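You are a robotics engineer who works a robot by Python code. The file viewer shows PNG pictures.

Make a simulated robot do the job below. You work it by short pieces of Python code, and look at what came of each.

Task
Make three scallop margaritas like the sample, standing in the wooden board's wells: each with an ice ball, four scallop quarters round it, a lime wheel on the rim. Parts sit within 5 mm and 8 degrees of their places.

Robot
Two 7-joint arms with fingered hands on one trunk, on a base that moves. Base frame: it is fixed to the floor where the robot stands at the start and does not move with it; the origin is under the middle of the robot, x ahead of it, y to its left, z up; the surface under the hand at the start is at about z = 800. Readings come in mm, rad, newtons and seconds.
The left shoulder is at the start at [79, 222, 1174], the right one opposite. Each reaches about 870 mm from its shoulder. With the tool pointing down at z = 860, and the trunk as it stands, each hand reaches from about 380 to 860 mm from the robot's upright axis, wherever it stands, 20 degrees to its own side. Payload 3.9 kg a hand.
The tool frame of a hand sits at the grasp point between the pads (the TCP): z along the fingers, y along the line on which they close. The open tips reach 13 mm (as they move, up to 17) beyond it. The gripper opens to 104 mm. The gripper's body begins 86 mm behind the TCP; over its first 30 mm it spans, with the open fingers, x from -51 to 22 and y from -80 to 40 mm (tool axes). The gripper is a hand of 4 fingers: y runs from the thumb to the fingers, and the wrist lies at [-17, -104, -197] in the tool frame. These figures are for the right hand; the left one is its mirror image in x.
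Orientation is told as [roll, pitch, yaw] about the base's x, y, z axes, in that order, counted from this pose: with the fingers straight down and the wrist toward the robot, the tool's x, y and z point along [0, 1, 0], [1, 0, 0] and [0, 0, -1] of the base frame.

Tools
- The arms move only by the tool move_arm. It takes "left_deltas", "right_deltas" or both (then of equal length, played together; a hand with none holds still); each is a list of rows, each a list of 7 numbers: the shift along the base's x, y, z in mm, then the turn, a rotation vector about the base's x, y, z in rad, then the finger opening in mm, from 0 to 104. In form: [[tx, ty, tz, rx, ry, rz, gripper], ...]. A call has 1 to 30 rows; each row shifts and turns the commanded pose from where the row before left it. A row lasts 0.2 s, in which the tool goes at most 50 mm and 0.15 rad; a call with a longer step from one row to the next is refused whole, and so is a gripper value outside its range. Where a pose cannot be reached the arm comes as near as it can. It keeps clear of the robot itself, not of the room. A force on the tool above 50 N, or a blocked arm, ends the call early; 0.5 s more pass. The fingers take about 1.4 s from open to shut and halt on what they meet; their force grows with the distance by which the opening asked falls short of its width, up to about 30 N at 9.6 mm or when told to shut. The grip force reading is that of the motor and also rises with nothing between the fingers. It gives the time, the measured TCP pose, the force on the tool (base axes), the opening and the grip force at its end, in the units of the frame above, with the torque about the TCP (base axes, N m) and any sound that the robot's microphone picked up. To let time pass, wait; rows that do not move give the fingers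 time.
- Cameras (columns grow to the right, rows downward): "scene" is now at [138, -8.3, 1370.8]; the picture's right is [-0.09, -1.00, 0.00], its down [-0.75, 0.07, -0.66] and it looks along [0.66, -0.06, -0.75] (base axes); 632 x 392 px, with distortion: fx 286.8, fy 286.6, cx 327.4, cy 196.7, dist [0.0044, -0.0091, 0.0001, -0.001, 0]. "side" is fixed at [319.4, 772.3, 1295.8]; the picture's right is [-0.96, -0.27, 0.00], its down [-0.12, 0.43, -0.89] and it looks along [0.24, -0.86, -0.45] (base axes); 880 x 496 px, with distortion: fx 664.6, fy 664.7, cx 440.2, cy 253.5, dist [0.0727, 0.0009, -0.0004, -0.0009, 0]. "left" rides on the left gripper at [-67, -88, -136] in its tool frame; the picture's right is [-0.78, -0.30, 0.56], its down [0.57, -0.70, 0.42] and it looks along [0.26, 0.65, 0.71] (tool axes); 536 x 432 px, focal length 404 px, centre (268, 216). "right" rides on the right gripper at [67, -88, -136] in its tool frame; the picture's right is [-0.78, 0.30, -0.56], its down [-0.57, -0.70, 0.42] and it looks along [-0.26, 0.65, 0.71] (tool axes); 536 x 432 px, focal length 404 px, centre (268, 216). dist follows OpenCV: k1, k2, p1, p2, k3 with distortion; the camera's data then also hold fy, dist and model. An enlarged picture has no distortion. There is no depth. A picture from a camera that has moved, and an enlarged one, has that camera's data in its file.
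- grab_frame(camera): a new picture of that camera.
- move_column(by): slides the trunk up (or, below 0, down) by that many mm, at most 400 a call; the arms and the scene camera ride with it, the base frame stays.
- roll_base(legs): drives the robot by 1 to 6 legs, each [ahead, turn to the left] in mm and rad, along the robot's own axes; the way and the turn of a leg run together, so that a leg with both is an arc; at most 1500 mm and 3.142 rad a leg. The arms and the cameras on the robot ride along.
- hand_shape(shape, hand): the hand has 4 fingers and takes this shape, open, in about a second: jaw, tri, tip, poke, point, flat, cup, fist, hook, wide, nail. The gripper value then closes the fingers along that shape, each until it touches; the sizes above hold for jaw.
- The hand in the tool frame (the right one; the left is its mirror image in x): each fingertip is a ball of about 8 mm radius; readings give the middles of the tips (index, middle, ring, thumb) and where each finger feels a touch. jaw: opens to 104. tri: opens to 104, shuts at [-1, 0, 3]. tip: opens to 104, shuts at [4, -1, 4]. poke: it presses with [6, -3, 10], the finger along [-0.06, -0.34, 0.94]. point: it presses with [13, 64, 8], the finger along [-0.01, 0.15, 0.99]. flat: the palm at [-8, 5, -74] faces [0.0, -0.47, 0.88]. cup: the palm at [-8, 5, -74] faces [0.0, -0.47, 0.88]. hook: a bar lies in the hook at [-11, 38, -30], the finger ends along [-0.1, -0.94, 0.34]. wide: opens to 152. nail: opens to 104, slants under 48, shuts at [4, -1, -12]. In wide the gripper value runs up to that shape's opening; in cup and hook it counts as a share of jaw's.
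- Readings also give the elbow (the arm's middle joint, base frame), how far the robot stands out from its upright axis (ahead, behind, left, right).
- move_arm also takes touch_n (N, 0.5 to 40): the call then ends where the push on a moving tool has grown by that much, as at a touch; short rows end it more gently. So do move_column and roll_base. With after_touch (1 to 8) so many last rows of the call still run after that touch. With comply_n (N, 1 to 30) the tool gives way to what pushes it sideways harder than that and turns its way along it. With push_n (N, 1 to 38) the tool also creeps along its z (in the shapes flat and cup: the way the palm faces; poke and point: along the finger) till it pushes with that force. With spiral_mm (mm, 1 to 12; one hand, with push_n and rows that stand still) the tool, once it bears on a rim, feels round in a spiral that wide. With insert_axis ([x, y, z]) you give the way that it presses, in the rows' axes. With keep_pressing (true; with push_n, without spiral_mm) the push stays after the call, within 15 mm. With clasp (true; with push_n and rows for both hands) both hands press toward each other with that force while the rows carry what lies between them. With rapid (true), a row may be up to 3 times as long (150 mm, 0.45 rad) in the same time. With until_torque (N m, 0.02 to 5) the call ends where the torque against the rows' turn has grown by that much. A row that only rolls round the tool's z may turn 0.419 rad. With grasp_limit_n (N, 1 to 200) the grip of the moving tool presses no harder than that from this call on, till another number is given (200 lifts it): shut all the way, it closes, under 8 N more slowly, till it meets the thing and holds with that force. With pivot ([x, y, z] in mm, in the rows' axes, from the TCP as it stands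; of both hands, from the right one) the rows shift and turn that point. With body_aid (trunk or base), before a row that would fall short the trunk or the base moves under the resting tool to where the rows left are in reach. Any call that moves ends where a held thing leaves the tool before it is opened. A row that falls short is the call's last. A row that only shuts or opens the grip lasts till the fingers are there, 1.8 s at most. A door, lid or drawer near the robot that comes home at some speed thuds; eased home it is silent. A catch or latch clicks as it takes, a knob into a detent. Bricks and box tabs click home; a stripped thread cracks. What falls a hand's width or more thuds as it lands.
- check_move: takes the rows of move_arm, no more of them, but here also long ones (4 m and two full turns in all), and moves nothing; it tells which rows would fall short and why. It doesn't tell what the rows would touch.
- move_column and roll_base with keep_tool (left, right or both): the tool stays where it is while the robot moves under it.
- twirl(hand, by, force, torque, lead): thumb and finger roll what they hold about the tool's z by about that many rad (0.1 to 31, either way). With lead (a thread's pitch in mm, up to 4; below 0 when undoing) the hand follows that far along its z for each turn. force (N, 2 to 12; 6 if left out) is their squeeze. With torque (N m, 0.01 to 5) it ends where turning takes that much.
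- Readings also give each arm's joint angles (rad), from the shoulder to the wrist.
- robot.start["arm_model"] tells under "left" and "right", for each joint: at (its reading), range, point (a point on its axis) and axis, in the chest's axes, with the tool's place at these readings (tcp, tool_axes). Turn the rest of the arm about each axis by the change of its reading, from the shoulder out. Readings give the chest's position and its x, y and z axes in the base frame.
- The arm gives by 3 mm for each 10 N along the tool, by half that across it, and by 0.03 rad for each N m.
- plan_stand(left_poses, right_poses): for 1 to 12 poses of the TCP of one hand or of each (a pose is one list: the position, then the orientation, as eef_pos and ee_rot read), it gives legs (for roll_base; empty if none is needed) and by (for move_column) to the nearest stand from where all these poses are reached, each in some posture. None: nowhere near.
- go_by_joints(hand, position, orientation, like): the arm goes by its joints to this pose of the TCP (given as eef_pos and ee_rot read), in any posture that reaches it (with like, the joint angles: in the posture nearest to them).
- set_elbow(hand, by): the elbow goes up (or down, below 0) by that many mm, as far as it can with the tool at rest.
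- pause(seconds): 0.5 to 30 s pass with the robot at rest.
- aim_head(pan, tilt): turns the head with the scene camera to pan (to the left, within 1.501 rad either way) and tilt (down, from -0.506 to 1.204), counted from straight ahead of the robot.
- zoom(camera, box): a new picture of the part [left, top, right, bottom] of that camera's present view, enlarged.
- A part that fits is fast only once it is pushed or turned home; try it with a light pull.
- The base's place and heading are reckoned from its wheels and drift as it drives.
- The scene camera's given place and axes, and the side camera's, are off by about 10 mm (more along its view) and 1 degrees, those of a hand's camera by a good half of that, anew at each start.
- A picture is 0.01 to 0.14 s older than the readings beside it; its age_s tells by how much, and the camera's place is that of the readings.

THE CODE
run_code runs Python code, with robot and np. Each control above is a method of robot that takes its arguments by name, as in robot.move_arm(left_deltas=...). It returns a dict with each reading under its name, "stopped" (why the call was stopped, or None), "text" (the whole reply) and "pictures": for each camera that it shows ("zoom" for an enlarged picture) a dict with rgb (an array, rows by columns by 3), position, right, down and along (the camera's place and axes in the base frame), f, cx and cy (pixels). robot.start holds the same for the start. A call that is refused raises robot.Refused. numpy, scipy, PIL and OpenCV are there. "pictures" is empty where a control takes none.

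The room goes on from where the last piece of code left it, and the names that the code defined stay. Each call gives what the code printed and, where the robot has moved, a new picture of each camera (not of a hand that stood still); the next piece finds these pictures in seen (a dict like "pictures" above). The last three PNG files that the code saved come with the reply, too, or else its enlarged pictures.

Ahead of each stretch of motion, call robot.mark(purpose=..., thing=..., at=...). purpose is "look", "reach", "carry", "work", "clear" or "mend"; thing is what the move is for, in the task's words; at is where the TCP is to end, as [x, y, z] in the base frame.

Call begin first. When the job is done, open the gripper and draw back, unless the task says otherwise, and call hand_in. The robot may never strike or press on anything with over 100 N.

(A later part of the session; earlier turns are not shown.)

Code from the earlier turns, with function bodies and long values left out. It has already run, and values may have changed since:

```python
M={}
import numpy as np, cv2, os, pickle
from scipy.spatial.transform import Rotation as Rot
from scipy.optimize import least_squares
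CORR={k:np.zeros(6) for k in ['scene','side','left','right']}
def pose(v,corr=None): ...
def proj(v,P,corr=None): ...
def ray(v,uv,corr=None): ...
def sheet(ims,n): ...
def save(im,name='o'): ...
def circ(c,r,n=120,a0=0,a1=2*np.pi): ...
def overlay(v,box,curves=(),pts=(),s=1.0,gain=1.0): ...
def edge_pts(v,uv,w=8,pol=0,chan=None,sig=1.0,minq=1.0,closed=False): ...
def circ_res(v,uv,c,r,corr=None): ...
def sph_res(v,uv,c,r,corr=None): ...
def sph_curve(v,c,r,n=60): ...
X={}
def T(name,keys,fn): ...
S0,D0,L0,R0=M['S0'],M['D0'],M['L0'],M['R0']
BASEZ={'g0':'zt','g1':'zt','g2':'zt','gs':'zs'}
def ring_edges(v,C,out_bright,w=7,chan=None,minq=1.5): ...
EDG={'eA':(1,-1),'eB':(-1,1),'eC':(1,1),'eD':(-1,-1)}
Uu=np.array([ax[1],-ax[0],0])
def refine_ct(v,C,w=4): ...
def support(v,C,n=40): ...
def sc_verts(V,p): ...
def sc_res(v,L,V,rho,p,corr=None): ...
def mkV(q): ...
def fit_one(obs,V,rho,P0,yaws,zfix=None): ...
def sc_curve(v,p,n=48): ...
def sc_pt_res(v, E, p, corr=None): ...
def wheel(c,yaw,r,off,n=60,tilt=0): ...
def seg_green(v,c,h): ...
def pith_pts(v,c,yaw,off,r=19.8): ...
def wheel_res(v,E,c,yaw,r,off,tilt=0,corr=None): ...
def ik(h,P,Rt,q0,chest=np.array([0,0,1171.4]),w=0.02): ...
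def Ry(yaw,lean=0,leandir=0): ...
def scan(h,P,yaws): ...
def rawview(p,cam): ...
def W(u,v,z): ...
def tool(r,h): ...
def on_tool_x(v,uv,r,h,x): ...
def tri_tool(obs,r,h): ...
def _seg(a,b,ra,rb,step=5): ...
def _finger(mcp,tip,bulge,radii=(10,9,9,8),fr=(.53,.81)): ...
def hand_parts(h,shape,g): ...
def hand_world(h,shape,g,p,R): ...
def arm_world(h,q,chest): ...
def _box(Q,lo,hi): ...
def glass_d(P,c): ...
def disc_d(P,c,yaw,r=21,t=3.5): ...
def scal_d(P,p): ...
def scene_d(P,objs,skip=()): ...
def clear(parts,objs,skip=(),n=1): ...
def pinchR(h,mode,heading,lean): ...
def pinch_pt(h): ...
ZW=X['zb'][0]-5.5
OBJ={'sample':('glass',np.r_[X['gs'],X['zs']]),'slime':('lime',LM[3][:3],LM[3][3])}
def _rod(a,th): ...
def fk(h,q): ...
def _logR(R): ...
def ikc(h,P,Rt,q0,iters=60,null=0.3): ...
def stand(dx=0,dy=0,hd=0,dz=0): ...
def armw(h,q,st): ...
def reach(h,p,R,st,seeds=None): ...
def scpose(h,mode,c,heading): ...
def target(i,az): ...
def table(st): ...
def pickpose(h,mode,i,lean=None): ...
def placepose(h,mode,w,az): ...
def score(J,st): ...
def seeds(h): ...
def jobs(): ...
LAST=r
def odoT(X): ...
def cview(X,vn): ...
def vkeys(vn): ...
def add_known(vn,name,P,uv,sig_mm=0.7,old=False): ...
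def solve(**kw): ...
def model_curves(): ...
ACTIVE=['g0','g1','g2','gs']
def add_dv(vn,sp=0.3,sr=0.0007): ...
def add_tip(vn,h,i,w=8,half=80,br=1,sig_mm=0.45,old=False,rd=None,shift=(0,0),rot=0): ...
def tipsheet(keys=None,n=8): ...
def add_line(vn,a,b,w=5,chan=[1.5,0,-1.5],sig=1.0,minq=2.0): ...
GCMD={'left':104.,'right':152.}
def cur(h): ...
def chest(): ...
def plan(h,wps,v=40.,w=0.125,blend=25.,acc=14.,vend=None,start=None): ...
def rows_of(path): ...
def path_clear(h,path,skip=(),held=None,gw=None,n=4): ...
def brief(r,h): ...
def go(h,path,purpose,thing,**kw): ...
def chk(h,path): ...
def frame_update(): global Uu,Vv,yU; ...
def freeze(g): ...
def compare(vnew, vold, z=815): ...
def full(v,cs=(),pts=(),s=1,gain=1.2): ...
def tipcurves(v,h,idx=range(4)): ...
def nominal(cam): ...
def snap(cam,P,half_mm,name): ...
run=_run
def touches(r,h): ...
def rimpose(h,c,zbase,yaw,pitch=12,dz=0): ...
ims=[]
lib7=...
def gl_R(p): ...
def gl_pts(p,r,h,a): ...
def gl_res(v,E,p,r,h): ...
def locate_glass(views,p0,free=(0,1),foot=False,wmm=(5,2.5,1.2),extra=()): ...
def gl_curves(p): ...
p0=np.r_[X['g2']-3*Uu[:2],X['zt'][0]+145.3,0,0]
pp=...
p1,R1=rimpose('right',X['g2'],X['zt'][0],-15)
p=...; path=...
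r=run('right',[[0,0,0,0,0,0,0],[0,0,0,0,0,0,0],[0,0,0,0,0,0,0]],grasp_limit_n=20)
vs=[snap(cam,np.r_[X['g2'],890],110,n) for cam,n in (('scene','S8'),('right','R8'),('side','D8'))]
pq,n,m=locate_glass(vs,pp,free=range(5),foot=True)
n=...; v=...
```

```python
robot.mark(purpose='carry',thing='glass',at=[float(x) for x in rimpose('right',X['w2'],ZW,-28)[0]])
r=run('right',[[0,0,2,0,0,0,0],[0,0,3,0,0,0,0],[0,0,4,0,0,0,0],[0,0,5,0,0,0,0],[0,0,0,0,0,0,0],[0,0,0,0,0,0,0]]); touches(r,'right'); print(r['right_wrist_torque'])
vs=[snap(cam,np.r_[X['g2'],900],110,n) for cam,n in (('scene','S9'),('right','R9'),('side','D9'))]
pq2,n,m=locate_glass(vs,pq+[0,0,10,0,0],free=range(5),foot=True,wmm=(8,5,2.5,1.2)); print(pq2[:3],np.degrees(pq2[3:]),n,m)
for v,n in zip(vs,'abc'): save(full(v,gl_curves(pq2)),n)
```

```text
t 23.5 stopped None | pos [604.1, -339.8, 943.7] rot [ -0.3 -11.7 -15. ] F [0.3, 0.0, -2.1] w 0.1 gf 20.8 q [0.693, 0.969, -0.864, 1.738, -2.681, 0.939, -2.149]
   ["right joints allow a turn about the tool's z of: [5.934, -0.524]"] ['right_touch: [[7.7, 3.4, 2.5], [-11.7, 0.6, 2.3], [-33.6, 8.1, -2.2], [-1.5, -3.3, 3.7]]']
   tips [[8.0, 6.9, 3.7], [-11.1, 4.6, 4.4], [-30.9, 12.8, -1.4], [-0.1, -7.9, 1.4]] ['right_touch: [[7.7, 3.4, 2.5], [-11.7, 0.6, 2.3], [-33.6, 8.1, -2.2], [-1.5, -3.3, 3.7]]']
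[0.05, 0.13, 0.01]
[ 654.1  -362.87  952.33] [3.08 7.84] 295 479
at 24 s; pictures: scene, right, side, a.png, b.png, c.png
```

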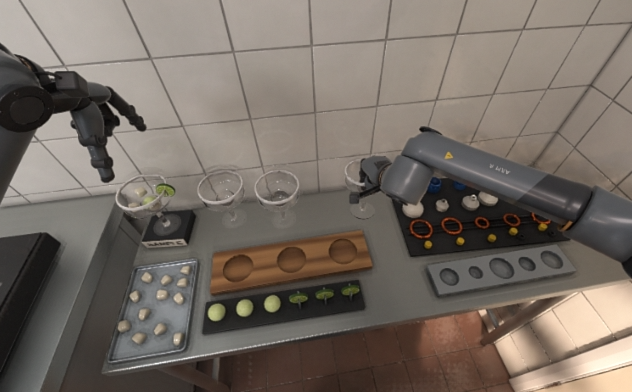

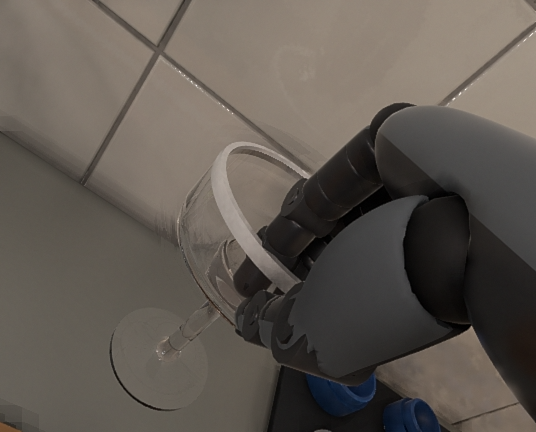

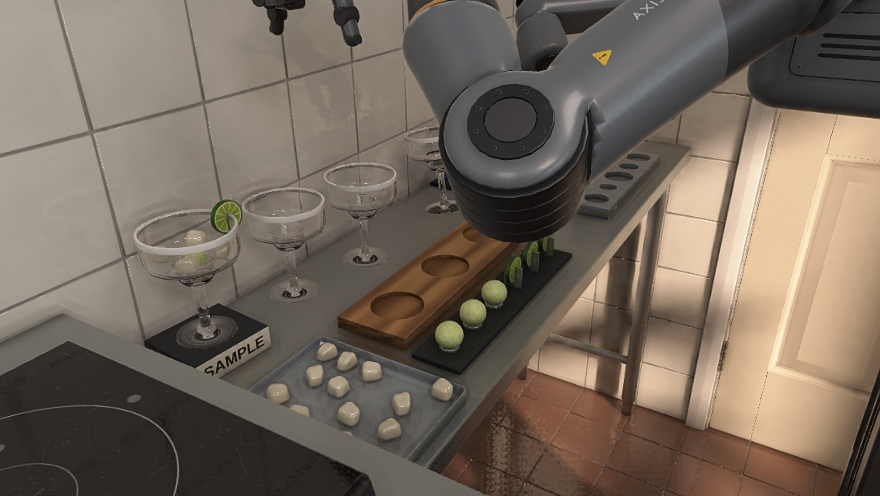

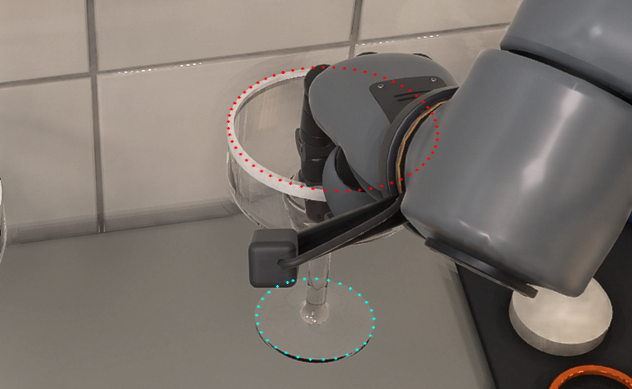

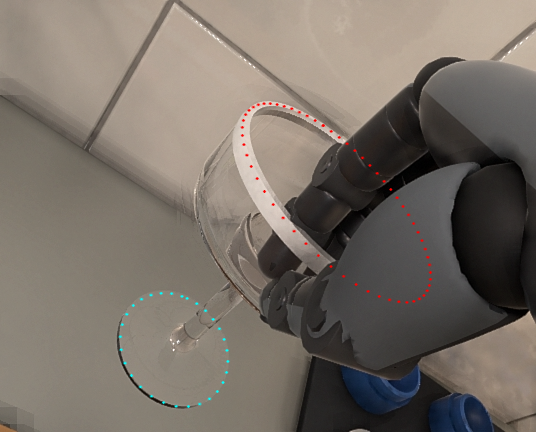

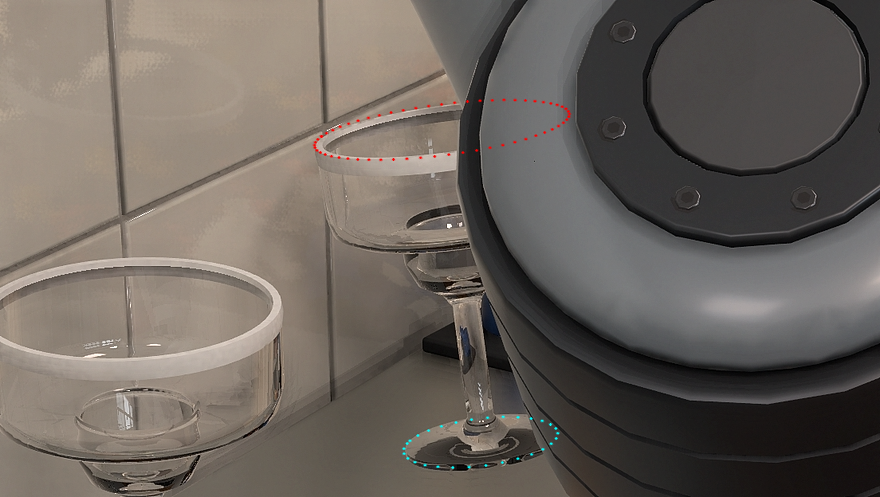

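```python
def inhand(h,pq):
    p,R=cur(h); return R.T@(pq[:3]-p),R.T@gl_R(pq)[:,2]
def glass_pred(h,G):
    p,R=cur(h); n=R@G[1]; ax=np.cross([0,0,1.],n); return np.r_[p+R@G[0],(ax/np.linalg.norm(ax)*np.arcsin(np.linalg.norm(ax)))[:2]]
def upright_pose(h,G,c,zfoot,dyaw=0):
    p,R=cur(h); n=R@G[1]; ax=np.cross(n,[0,0,1.]); Rn=Rot.from_euler('z',dyaw,degrees=True).as_matrix()@Rot.from_rotvec(ax/np.linalg.norm(ax)*np.arcsin(np.linalg.norm(ax))).as_matrix()@R
    return np.r_[c[:2],zfoot+145.3]-Rn@G[0],Rn
def glass_spheres(G):
    n=G[1]; a=np.cross(n,[1.,0,0]); a/=np.linalg.norm(a); b=np.cross(n,a); th=np.linspace(0,6.283,36,endpoint=False)[:,None]; ring=np.cos(th)*a+np.sin(th)*b
    return np.vstack([np.hstack([G[0]+n*(hh-145.3)+ring*r_,np.full((36,1),1.7)]) for r_,hh in ((54.3,143.6),(54.3,130),(54.3,116),(33.8,1.7))])
G=inhand('right',pq2); print(G)
p,R=cur('right'); ZB=X['zb'][0]
for dy in (-10,-20,-30):
    p2,R2_=upright_pose('right',G,X['w2'],ZB+5,dy); print(dy,reach('right',p2,R2_,chest(),[np.array(LAST['right_joint angles'])]))
dy=-20
p1,R1=upright_pose('right',G,X['g2']-8*Uu[:2],ZB+12,-2); p2,R2_=upright_pose('right',G,X['w2'],ZB+5,dy)
path=plan('right',[(p1,R1,0),(p2+[0,0,12],R2_,0),(p2,R2_,0)],v=20,w=.06,acc=6,blend=16)
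print(len(path),path_clear('right',path,['g2'],glass_spheres(G),gw=2,n=6),chk('right',path)[:200])
```

```text
(array([-9.32, 54.89,  2.64]), array([-0.02,  0.34, -0.94]))
-10 (array([ 1.96,  0.37, -2.22,  2.07, -2.46,  1.34, -0.53]), np.float64(1.2672419423008742e-06), 0.3425163729764704)
-20 (array([ 1.95,  0.31, -2.17,  1.96, -2.27,  1.39, -0.52]), np.float64(2.3920956611145953e-07), 0.39068830440682456)
-30 (array([ 1.92,  0.26, -2.13,  1.83, -2.11,  1.44, -0.53]), np.float64(5.820805148367454e-08), 0.43102756640098505)
16 ([(3.4, 'table', 'held', 0), (5.0, 'board', 'held', 14), (32.0, 'wall', 'held', 0), (37.7, 'parts', 'held', 0), (40.0, 'slate', 'held', 14), (73.4, 'lime2', 'held', 13)], np.float64(-14.39)) every row is in reach
right fingertips at the last pose, as now bent (base frame): [[503.0, -200.0, 951.0], [491.0, -214.0, 951.0], [484.0, -233.0, 959.0], [486.0, -197.0, 948.0]]
at 24 s; pictures: scene, side
```

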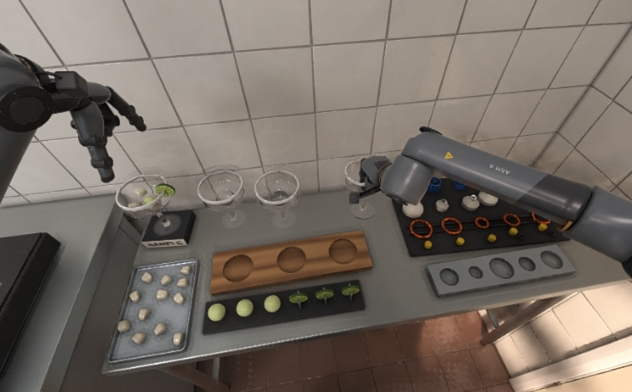

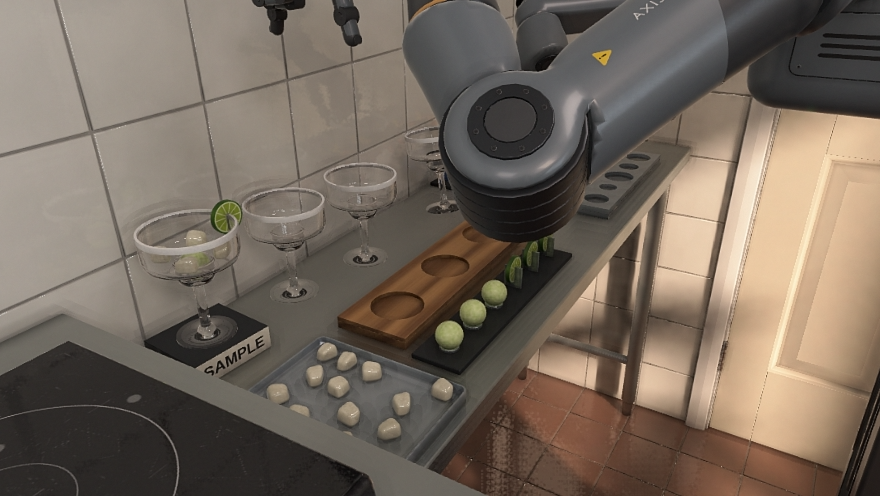

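```python
p1,R1=upright_pose('right',G,X['g2']-8*Uu[:2],ZB+18,-2); p2,R2_=upright_pose('right',G,X['w2'],ZB+8,dy)
path=plan('right',[(p1,R1,0),(p2+[0,0,12],R2_,0),(p2,R2_,0)],v=20,w=.06,acc=6,blend=16)
go('right',path,'carry','glass'); touches(LAST,'right')
pe=glass_pred('right',G)
vs=[snap(cam,pe[:3]-[0,0,70],105,n) for cam,n in (('scene','S10'),('right','R10'),('side','D10'))]
pq3,n,m=locate_glass(vs,pe,free=range(5),foot=True,wmm=(8,5,2.5,1.2)); print(pe[:3],pq3[:3],np.degrees(pq3[3:]),n,m)
ft=gl_pts(pq3,0,0,np.zeros(1))[0]; print('foot',ft,ft[:2]-X['w2'])
for v,n in zip(vs,'abc'): save(full(v,gl_curves(pq3)+[circ(np.r_[X['w2'],ZB],37.7,40)]),n)
```

```text
t 27.0 stopped None | pos [493.6, -200.3, 953.2] rot [ -1.1 -20.3 -34.8] F [0.2, -0.7, -2.1] w 0.1 gf 20.3 q [1.396, 0.658, -1.702, 2.051, -2.705, 1.724, -1.005]
   ["right joints allow a turn about the tool's z of: [5.236, -2.793]"] ['right_touch: [[9.3, 3.0, 1.7], [-12.4, -0.2, 1.6], [-33.3, 6.2, -2.5], [0.3, -2.9, 5.2]]']
   miss [ 1.   1.4 -2.8] [ 0.  -0.2  0. ]
   tips [[7.2, 8.0, 3.9], [-11.1, 4.6, 4.4], [-31.1, 12.1, -1.1], [1.7, -6.6, 2.3]] ['right_touch: [[9.3, 3.0, 1.7], [-12.4, -0.2, 1.6], [-33.3, 6.2, -2.5], [0.3, -2.9, 5.2]]']
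[ 531.24 -237.85  969.92] [ 531.37 -237.41  970.42] [1.91 1.6 ] 207 272
foot [ 527.33 -232.57  825.26] [-2.97  6.66]
at 27 s; pictures: scene, right, side, a.png, b.png, c.png
```

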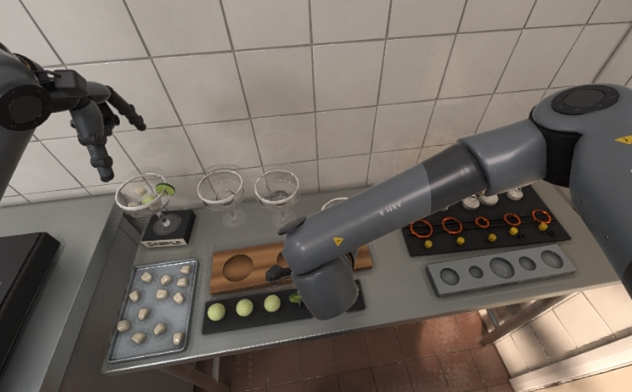

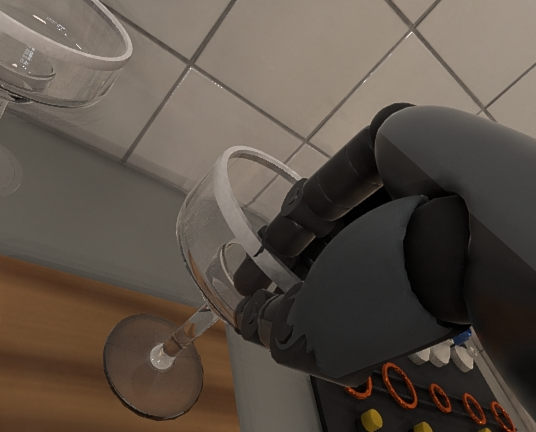

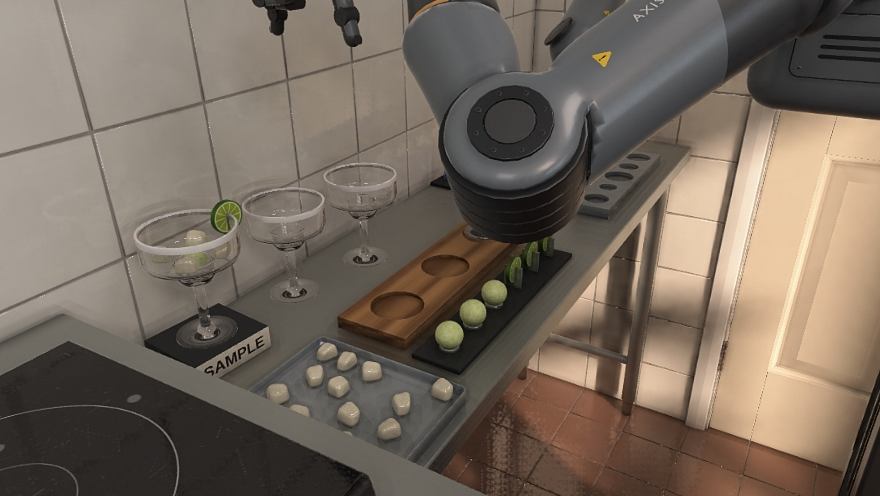

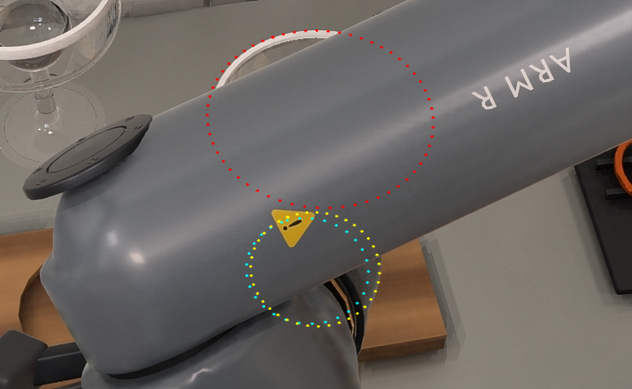

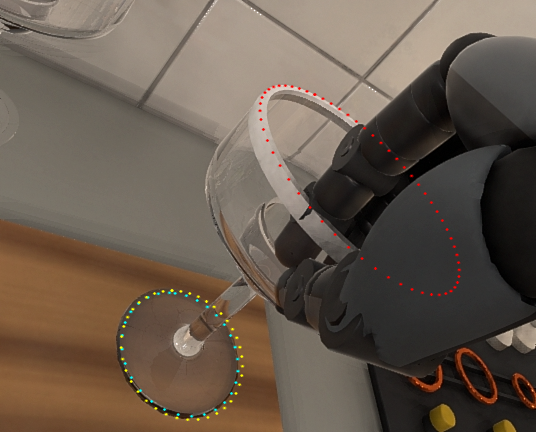

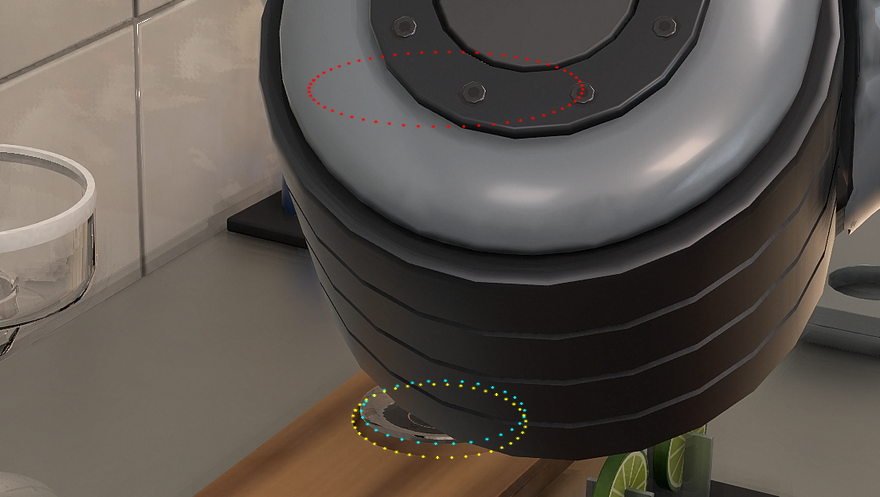

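```python
G=inhand('right',pq3)
p2,R2_=upright_pose('right',G,X['w2'],ZB+2.5)
path=plan('right',[(p2,R2_,0)],v=6,w=.02,acc=3)
go('right',path,'carry','glass'); touches(LAST,'right')
pe=glass_pred('right',G)
vs=[snap(cam,pe[:3]-[0,0,z],hh,n) for cam,n,z,hh in (('scene','S11',0,70),('right','R11',70,105),('side','D11',140,60),('right','R11b',145,50))]
pq4,n,m=locate_glass(vs,pe,free=range(5),foot=True,wmm=(4,2.5,1.2)); print(pe[:3],pq4[:3],np.degrees(pq4[3:]),n,m)
ft=gl_pts(pq4,0,0,np.zeros(1))[0]; print('foot',ft,ft[:2]-X['w2'])
save(sheet([full(v,gl_curves(pq4)+[circ(np.r_[X['w2'],ZB],37.7,40)]) for v in vs[2:]],2),'a')
```

```text
t 28.3 stopped None | pos [491.7, -203.4, 949.8] rot [ -1.7 -22.4 -34.6] F [0.1, -0.7, -2.6] w 0.1 gf 20.1 q [1.492, 0.588, -1.824, 2.025, -2.667, 1.716, -0.887]
   ["right joints allow a turn about the tool's z of: [5.236, -2.793]"] ['right_touch: [[8.9, 2.7, 1.9], [-12.2, -0.8, 2.9], [-33.7, 6.9, -2.6], [-0.3, -2.6, 3.7]]']
   miss [-1.3 -0.7  2.2] [ 0.3  0.2 -0. ]
   tips [[7.2, 8.0, 3.9], [-11.1, 4.6, 4.4], [-31.1, 12.1, -1.1], [1.7, -6.6, 2.3]] ['right_touch: [[8.9, 2.7, 1.9], [-12.2, -0.8, 2.9], [-33.7, 6.9, -2.6], [-0.3, -2.6, 3.7]]']
[ 528.99 -240.01  969.03] [ 528.71 -240.01  966.82] [ 0.81 -0.18] 240 324
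foot [ 529.16 -237.97  821.53] [-1.14  1.27]
at 28 s; pictures: scene, right, side, a.png
```

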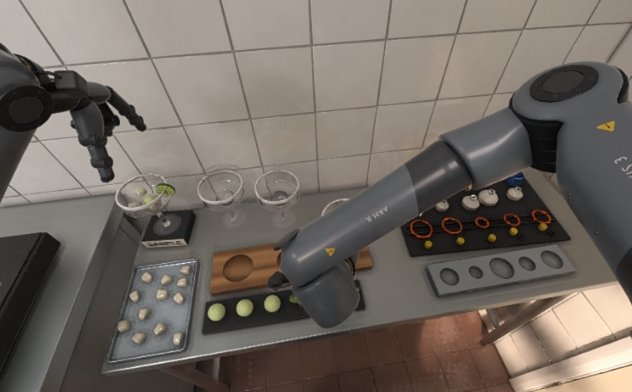

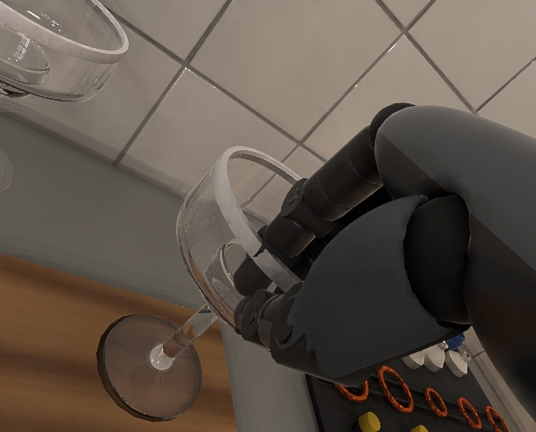

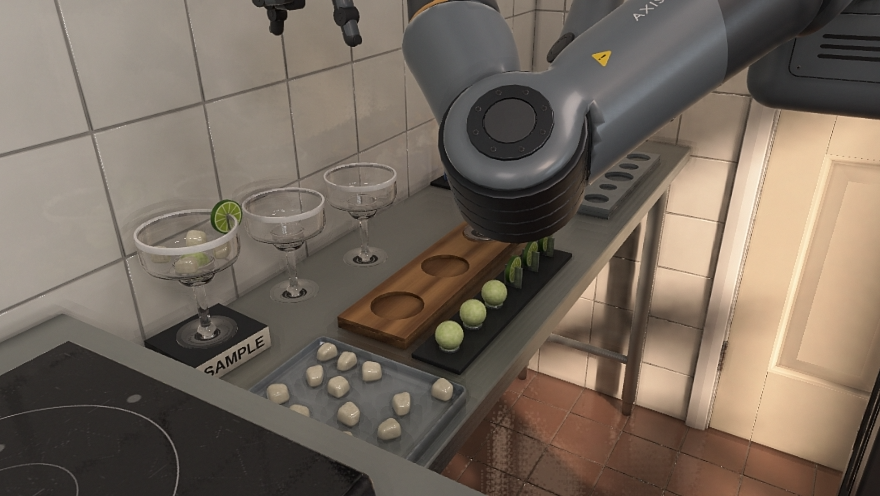

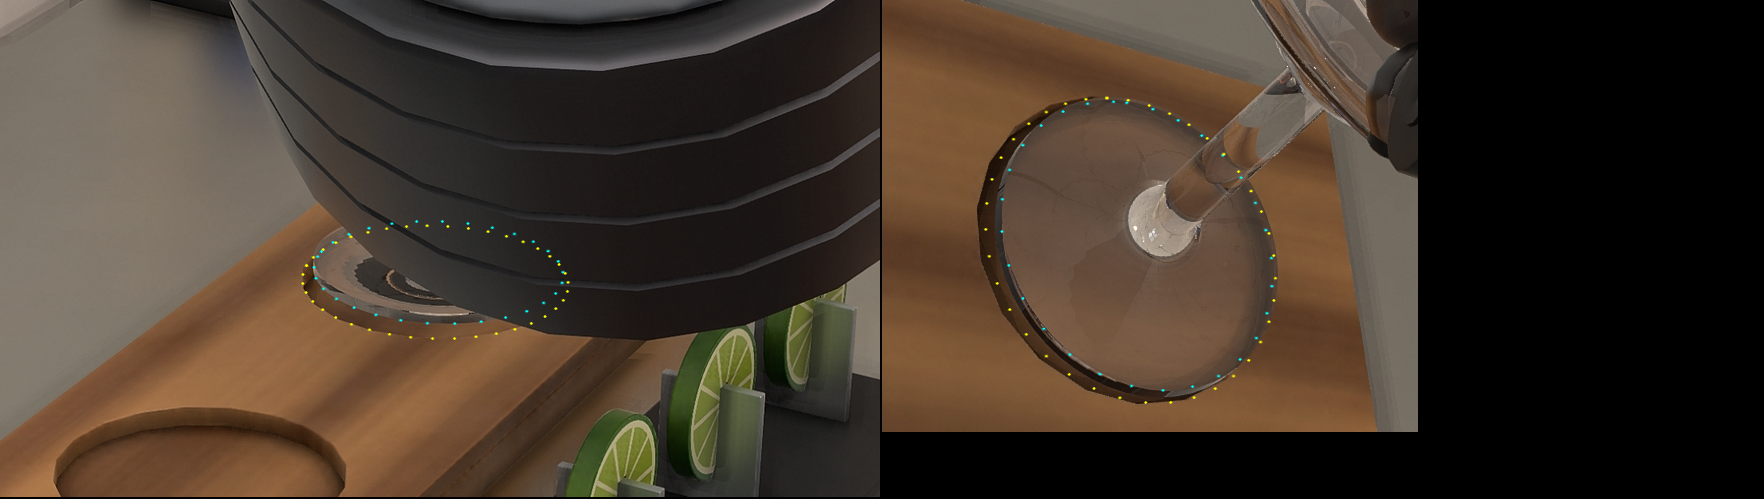

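```python
def register(vnames,wells=(),lines=(),balls=(),sp=0.8,sr=0.003,w=12):
    """correct one camera pose (shared by several enlargements) on fixed features"""
    vs=[M[n] for n in vnames]; d=np.zeros(6)
    for ww in (w,w/2.5,3):
        obs=[]
        for v in vs:
            v['dv']=d.copy()
            for i in wells:
                c=np.r_[X['w%d'%i],X['zb']]; E=ring_edges(v,circ(c,X['Rw'][0],90),1,ww,minq=1.5)
                if len(E)>8: obs.append(lambda corr,v=v,E=E,c=c:circ_res(v,E,c,X['Rw'][0],corr)/np.sqrt(len(E)/10))
            for a,b in lines:
                P=X[a]+(X[b]-X[a])*np.linspace(.02,.98,200)[:,None]; t,R=pose(v); P=P[((P-t)@R)[:,2]>50]
                E=edge_pts(v,proj(v,P),ww,0,[1.5,0,-1.5],minq=2.5) if len(P)>5 else []
                if len(E)>8:
                    def f(corr,v=v,E=E,a=a,b=b):
                        t,dd=ray(v,E,corr); n=np.cross(X[a]-t,X[b]-t); return dd@n/np.linalg.norm(n)*v['f']/np.sqrt(len(E)/5)
                    obs.append(f)
            for n in balls:
                E=ring_edges(v,sph_curve(v,X[n],X['Rb'][0]),-1,ww,chan=[0,1.5,-1.0],minq=3)
                if len(E)>8: obs.append(lambda corr,v=v,E=E,n=n:sph_res(v,E,X[n],X['Rb'][0],corr)/np.sqrt(len(E)/10))
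        sc=np.array([sp]*3+[sr]*3)
        s=least_squares(lambda x:np.concatenate([o(CORR[vs[0]['cam']]+x*sc) for o in obs]+[x*.5]),d/sc,loss='cauchy',f_scale=.5*ww/3); d=s.x*sc
    for v in vs: v['dv']=d.copy()
    return d[:3],np.degrees(d[3:])
print(register(['R11','R11b'],[2],[('bBL','bBR'),('bBR','bFR')]))
print(register(['D11'],[1,2],[('bBL','bBR')],w=5))
pq4,n,m=locate_glass(vs,pq4,free=range(5),foot=True,wmm=(2.5,1.2)); print(pq4[:3],np.degrees(pq4[3:]),n,m)
ft=gl_pts(pq4,0,0,np.zeros(1))[0]; print('foot',ft,ft[:2]-X['w2'])
cs=gl_curves(pq4)+[circ(np.r_[X['w2'],ZB],37.7,40)]
save(sheet([overlay(vs[2],(260,180,620,380),cs,s=2.5,gain=1.3),overlay(vs[3],(60,60,440,430),cs,s=2,gain=1.3)],2),'a')
# well depth from the first side view
for dz in (4,5,6,7): print(dz,proj(D0,np.r_[X['w0']-37.5*np.array([-.36,.93]),ZB-dz]).round(0))
c=proj(D0,np.r_[X['w0']-37.5*np.array([-.36,.93]),ZB]); save(overlay(D0,(c[0]-100,c[1]-30,c[0]+100,c[1]+60),[circ(np.r_[X['w0'],ZB-dz],37.5,90) for dz in (0,4,6)],s=4,gain=1.6),'b')
```

```text
(array([0.53, 0.28, 0.16]), array([ 0.02,  0.2 , -0.02]))
(array([0.56, 1.26, 0.01]), array([ 0.07, -0.03,  0.14]))
[ 528.49 -241.23  966.94] [ 1.05 -0.42] 266 321
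foot [ 529.55 -238.57  821.67] [-0.74  0.66]
4 [1419.  921.]
5 [1419.  924.]
6 [1419.  927.]
7 [1419.  930.]
at 28 s; pictures: a.png, b.png
```

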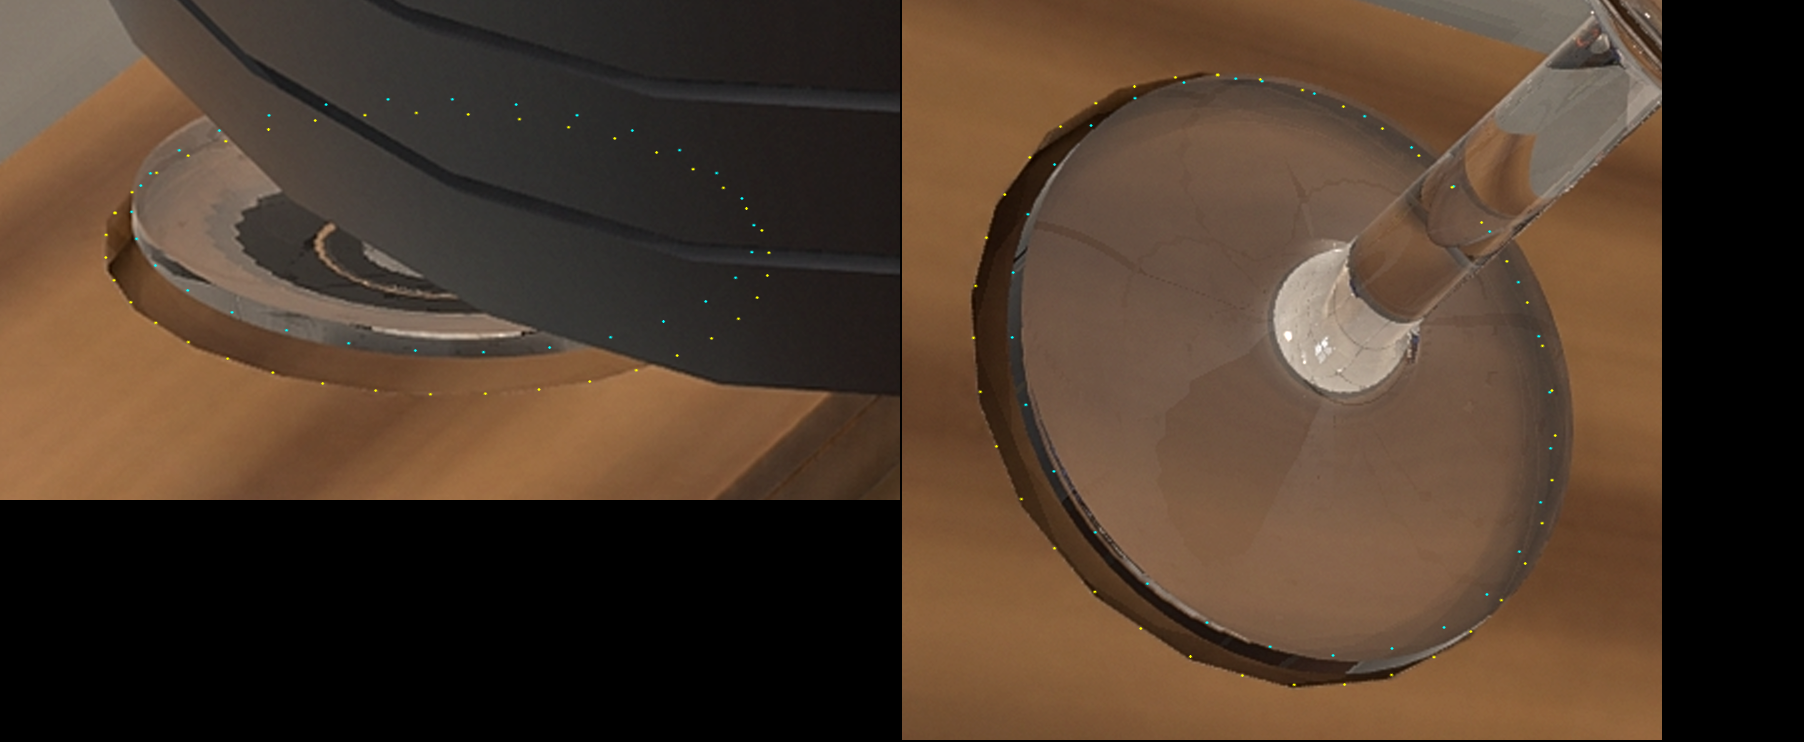

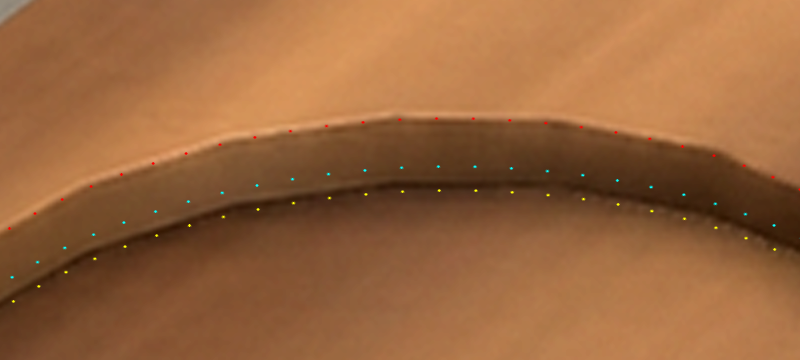

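```python
ZW=X['zb'][0]-5.5
robot.mark(purpose='carry',thing='glass',at=[float(x) for x in cur('right')[0]+[.6,0,-7.7]])
r=run('right',[[.5,0,-1.5,0,0,0,0],[.1,0,-2.5,0,0,0,0],[0,0,-2.2,0,0,0,0],[0,0,-1.5,0,0,0,0]],touch_n=2); print(r['right_wrist_torque'])
pe=glass_pred('right',inhand('right',pq4)) 
vs=[snap(cam,np.r_[X['w2'],ZW+145-z],hh,n) for cam,n,z,hh in (('scene','S12',0,70),('right','R12',70,105),('side','D12',140,60),('right','R12b',145,50))]
print(register(['R12','R12b'],[2],[('bBL','bBR'),('bBR','bFR')]),register(['D12'],[1,2],[('bBL','bBR')],w=5))
pq5,n,m=locate_glass(vs,pq4-[0,0,7,0,0],free=range(5),foot=True,wmm=(4,2.5,1.2)); print(pq5[:3],np.degrees(pq5[3:]),n,m)
ft=gl_pts(pq5,0,0,np.zeros(1))[0]; print('foot',ft,ft[:2]-X['w2'],ZW)
save(sheet([overlay(vs[2],(260,150,620,350),[],s=2.5,gain=1.3),overlay(vs[3],(60,40,460,430),[],s=1.6,gain=1.3)],2),'a')
```

```text
t 29.5 stopped None | pos [491.2, -205.1, 943.3] rot [ -1.6 -22.4 -34.6] F [-1.0, 0.0, -2.7] w 0.1 gf 19.5 q [1.576, 0.525, -1.918, 1.99, -2.601, 1.665, -0.792]
   ["right joints allow a turn about the tool's z of: [5.236, -0.873]"] ['right_touch: [[8.8, 2.9, 1.9], [-12.3, 0.0, 1.5], [-33.4, 6.6, -1.4], [-1.6, -2.0, 4.2]]']
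[0.08, 0.06, -0.02]
(array([1.48, 2.22, 0.1 ]), array([ 0.06,  0.24, -0.1 ])) (array([0.73, 1.29, 0.  ]), array([ 0.07, -0.04,  0.13]))
[ 527.91 -240.9   960.51] [ 1.23 -1.15] 243 305
foot [ 530.83 -237.78  815.28] [0.53 1.46] 813.8210389436535
at 30 s; pictures: scene, right, side, a.png
```

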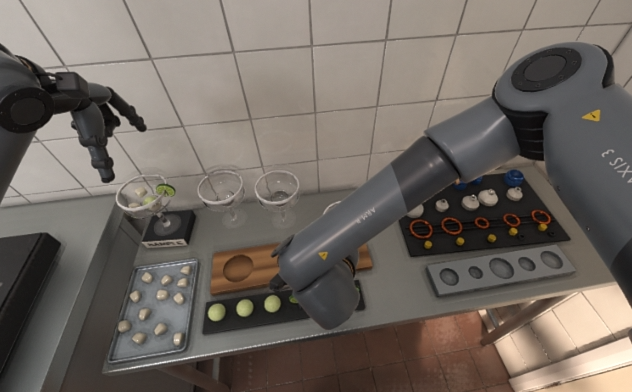

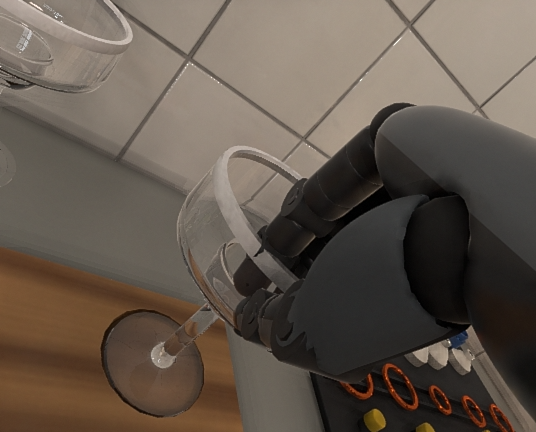

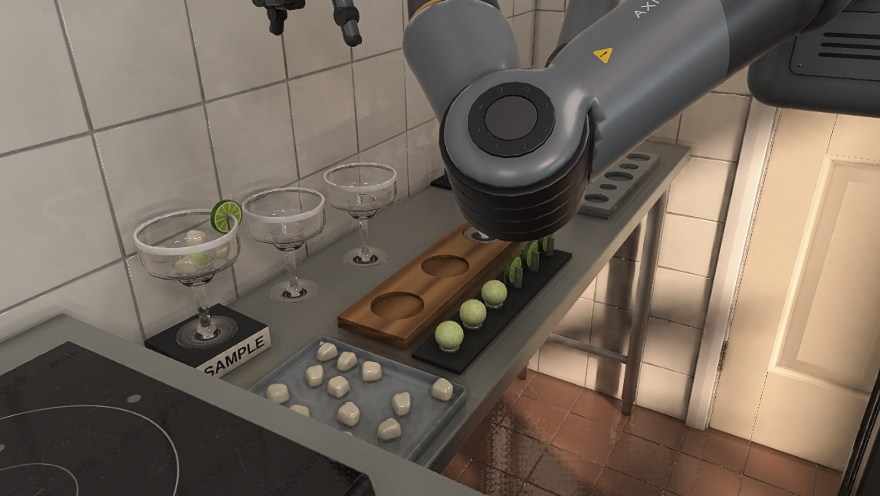

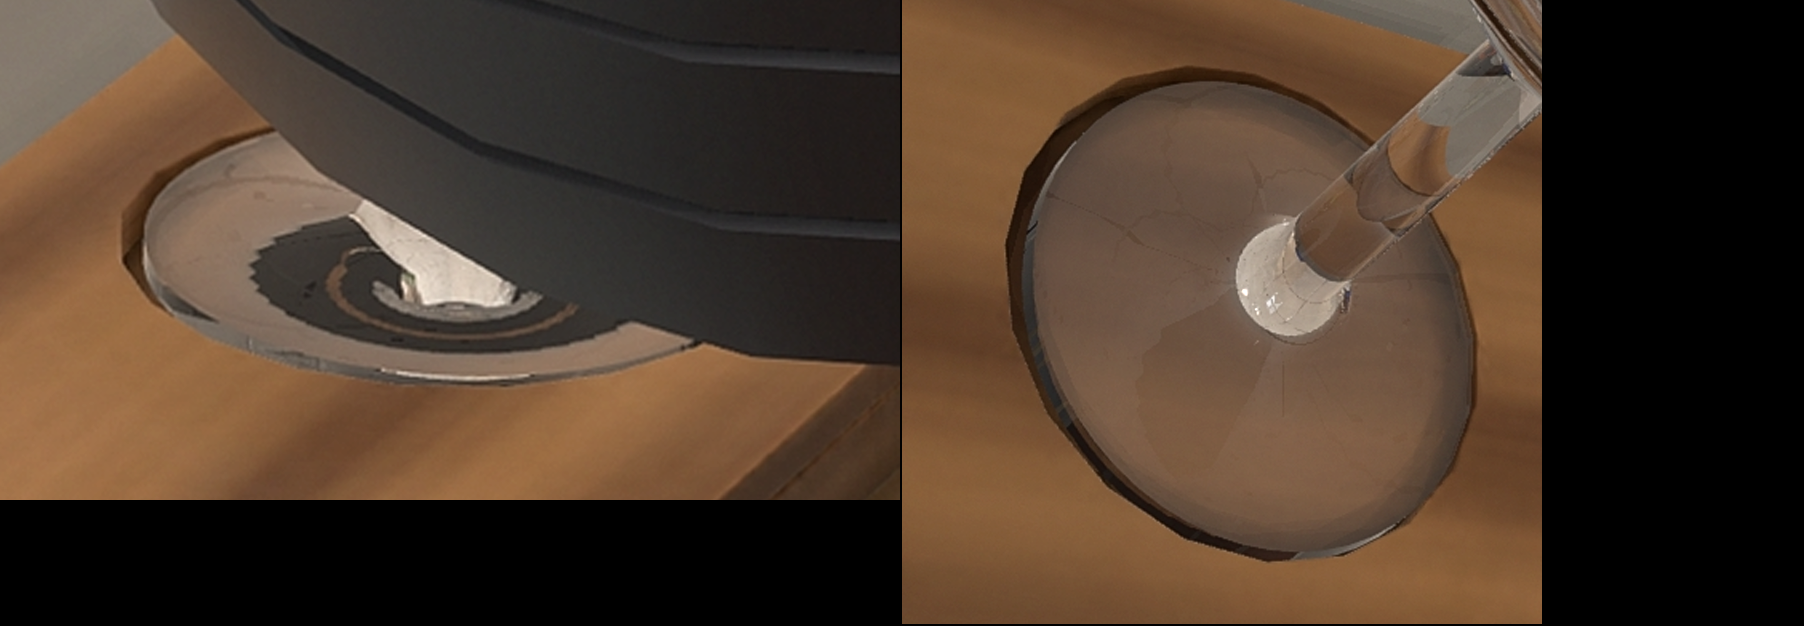

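```python
r=run('right',[[0,0,-1.3,0,0,0,0],[0,0,-1.2,0,0,0,0],[0,0,0,0,0,0,0],[0,0,0,0,0,0,0],[0,0,0,0,0,0,0]],touch_n=2); print(r['right_wrist_torque'],[l for l in r['text'].split('\n') if 'mean' in l])
vs=[snap(cam,np.r_[X['w2'],ZW+145-z],hh,n) for cam,n,z,hh in (('scene','S13',0,70),('right','R13',70,105),('side','D13',140,60),('right','R13b',145,50))]
print(register(['R13','R13b'],[2],[('bBL','bBR'),('bBR','bFR')]),register(['D13'],[1,2],[('bBL','bBR')],w=5))
pq5,n,m=locate_glass(vs,pq5-[0,0,1,0,0],free=range(5),foot=True,wmm=(4,2.5,1.2)); print(pq5[:3],np.degrees(pq5[3:]),n,m)
ft=gl_pts(pq5,0,0,np.zeros(1))[0]; print('foot',ft,ft[:2]-X['w2'],ZW)
c=proj(D0,np.r_[X['g1'],803])
save(sheet([overlay(vs[2],(260,150,620,350),[circ(np.r_[X['w2'],ZW+h_],36,40) for h_ in (0,4)],s=2.5,gain=1.3),overlay(D0,(c[0]-150,c[1]-80,c[0]+150,c[1]+80),[circ(np.r_[X['g1'],X['zt'][0]+h_],36,40) for h_ in (0,4)],s=3,gain=1.3)],2),'a')
```

```text
t 30.9 stopped stopped in row 4 (right hand): the force on the tool changed by as much as was asked; the commanded pose now lies on the row's line, as far along as the tool got | pos [491.7, -203.2, 940.8] rot [ -1.7 -22.4 -34.6] F [0.2, 0.0, -3.1] w 0.1 gf 19.5 q [1.623, 0.485, -1.963, 1.972, -2.555, 1.639, -0.744]
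   ["right joints allow a turn about the tool's z of: [5.236, -0.873]", "stopped in row 4 (right hand): the force on the tool changed by as much as was asked; the commanded pose now lies on the row's line, as far along as the tool got"] ['right_touch: [[9.1, 3.0, 1.6], [-12.1, 0.2, 2.6], [-33.0, 6.9, -3.6], [-1.0, -3.4, 5.2]]']
[0.09, 0.12, 0.0] ['left_mean force: [0.15, 0.23, -0.05]', 'right_mean force: [-0.03, 0.41, -1.31]']
(array([ 0.09,  1.16, -1.54]), array([ 0.12,  0.16, -0.08])) (array([ 0.52,  1.02, -0.05]), array([ 0.06, -0.03,  0.09]))
[ 528.44 -240.65  958.63] [ 0.29 -0.97] 199 240
foot [ 530.91 -239.93  813.36] [ 0.61 -0.69] 813.8210389436535
at 31 s; pictures: scene, side, a.png
```

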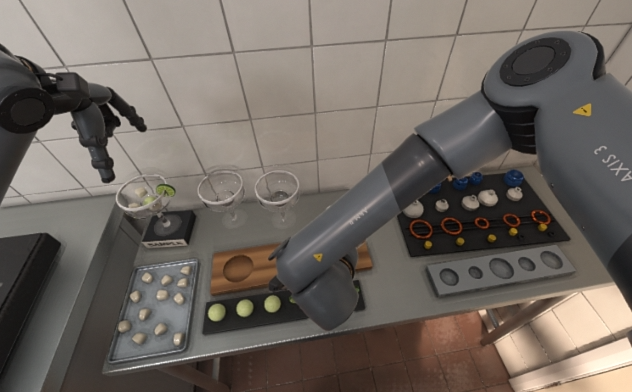

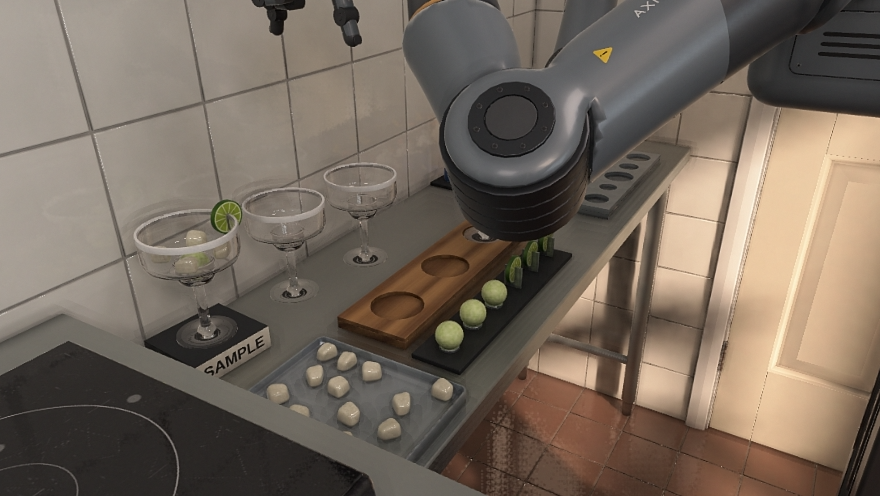

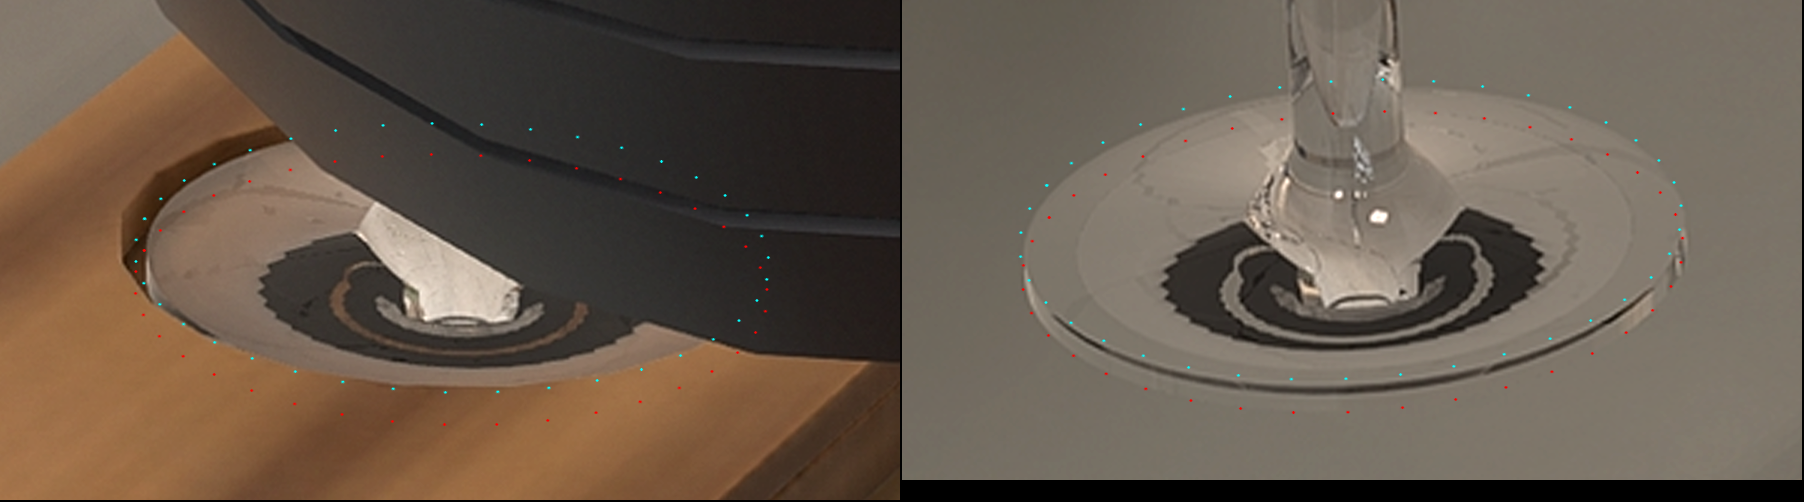

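```python
p,R=cur('right'); GCMD['right']=0.
robot.mark(purpose='clear',thing='glass',at=[float(x) for x in p+[0,0,40]])
r=run('right',[[0,0,0,0,0,0,8],[0,0,0,0,0,0,22]]); touches(r,'right')
X['g2']=X['w2']+[0,0]; X['zw']=np.array([ZW]); BASEZ['g2b']='zw'; ACTIVE.remove('g2'); X['g2b']=X['w2'].copy(); ACTIVE.append('g2b')
T('zw',['zw','zb'],lambda X:(X['zb']-X['zw']-5.5)/.3)
OBJ['g2']=('glass',np.r_[X['w2'],ZW])
p,R=cur('right')
p1,R1=rimpose('right',X['g1'],X['zt'][0],-28,pitch=20,dz=38)
path=plan('right',[(p+[0,0,50],R,24),(p1+[0,0,22],R1,24),(p1,R1,24)],v=36,acc=10,blend=24)
print(len(path),path_clear('right',path,n=5),chk('right',path)[:100])
if LAST['right_grip_force']<2:
    go('right',path,'reach','glass')
```

```text
t 32.7 stopped None | pos [491.8, -203.2, 940.7] rot [ -1.7 -22.6 -34.6] F [0.4, 0.9, -0.1] w 22.3 gf 0.1 q [1.621, 0.483, -1.965, 1.97, -2.559, 1.641, -0.742]
   ["right joints allow a turn about the tool's z of: [5.236, -0.873]"] []
   tips [[7.2, 18.6, 3.7], [-10.7, 18.2, 4.3], [-30.8, 19.6, 0.2], [0.0, -18.9, 3.6]] []
12 ([(1.6, 'g2', 'ring', 0), (12.6, 'g1', 'thumb', 10), (73.4, 'g0', 'index', 10), (80.2, 'lime2', 'thumb', 0), (82.4, 'lime1', 'thumb', 0)], 0.44) every row is in reach
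right fingertips at the last pose, as now bent (base frame): [[682.0, -103.0, 
t 35.9 stopped None | pos [661.0, -101.8, 966.9] rot [  0.1 -19.8 -27.7] F [-0.2, 0.4, -0.9] w 23.4 gf 0.1 q [1.641, 0.234, -1.789, 1.323, -2.442, 1.276, -1.168]
   ["right joints allow a turn about the tool's z of: [1.222, -1.92]"] []
   miss [-0.1  0.1  0.1] [0.2 0.2 0.4]
at 36 s; pictures: scene, right, side
```

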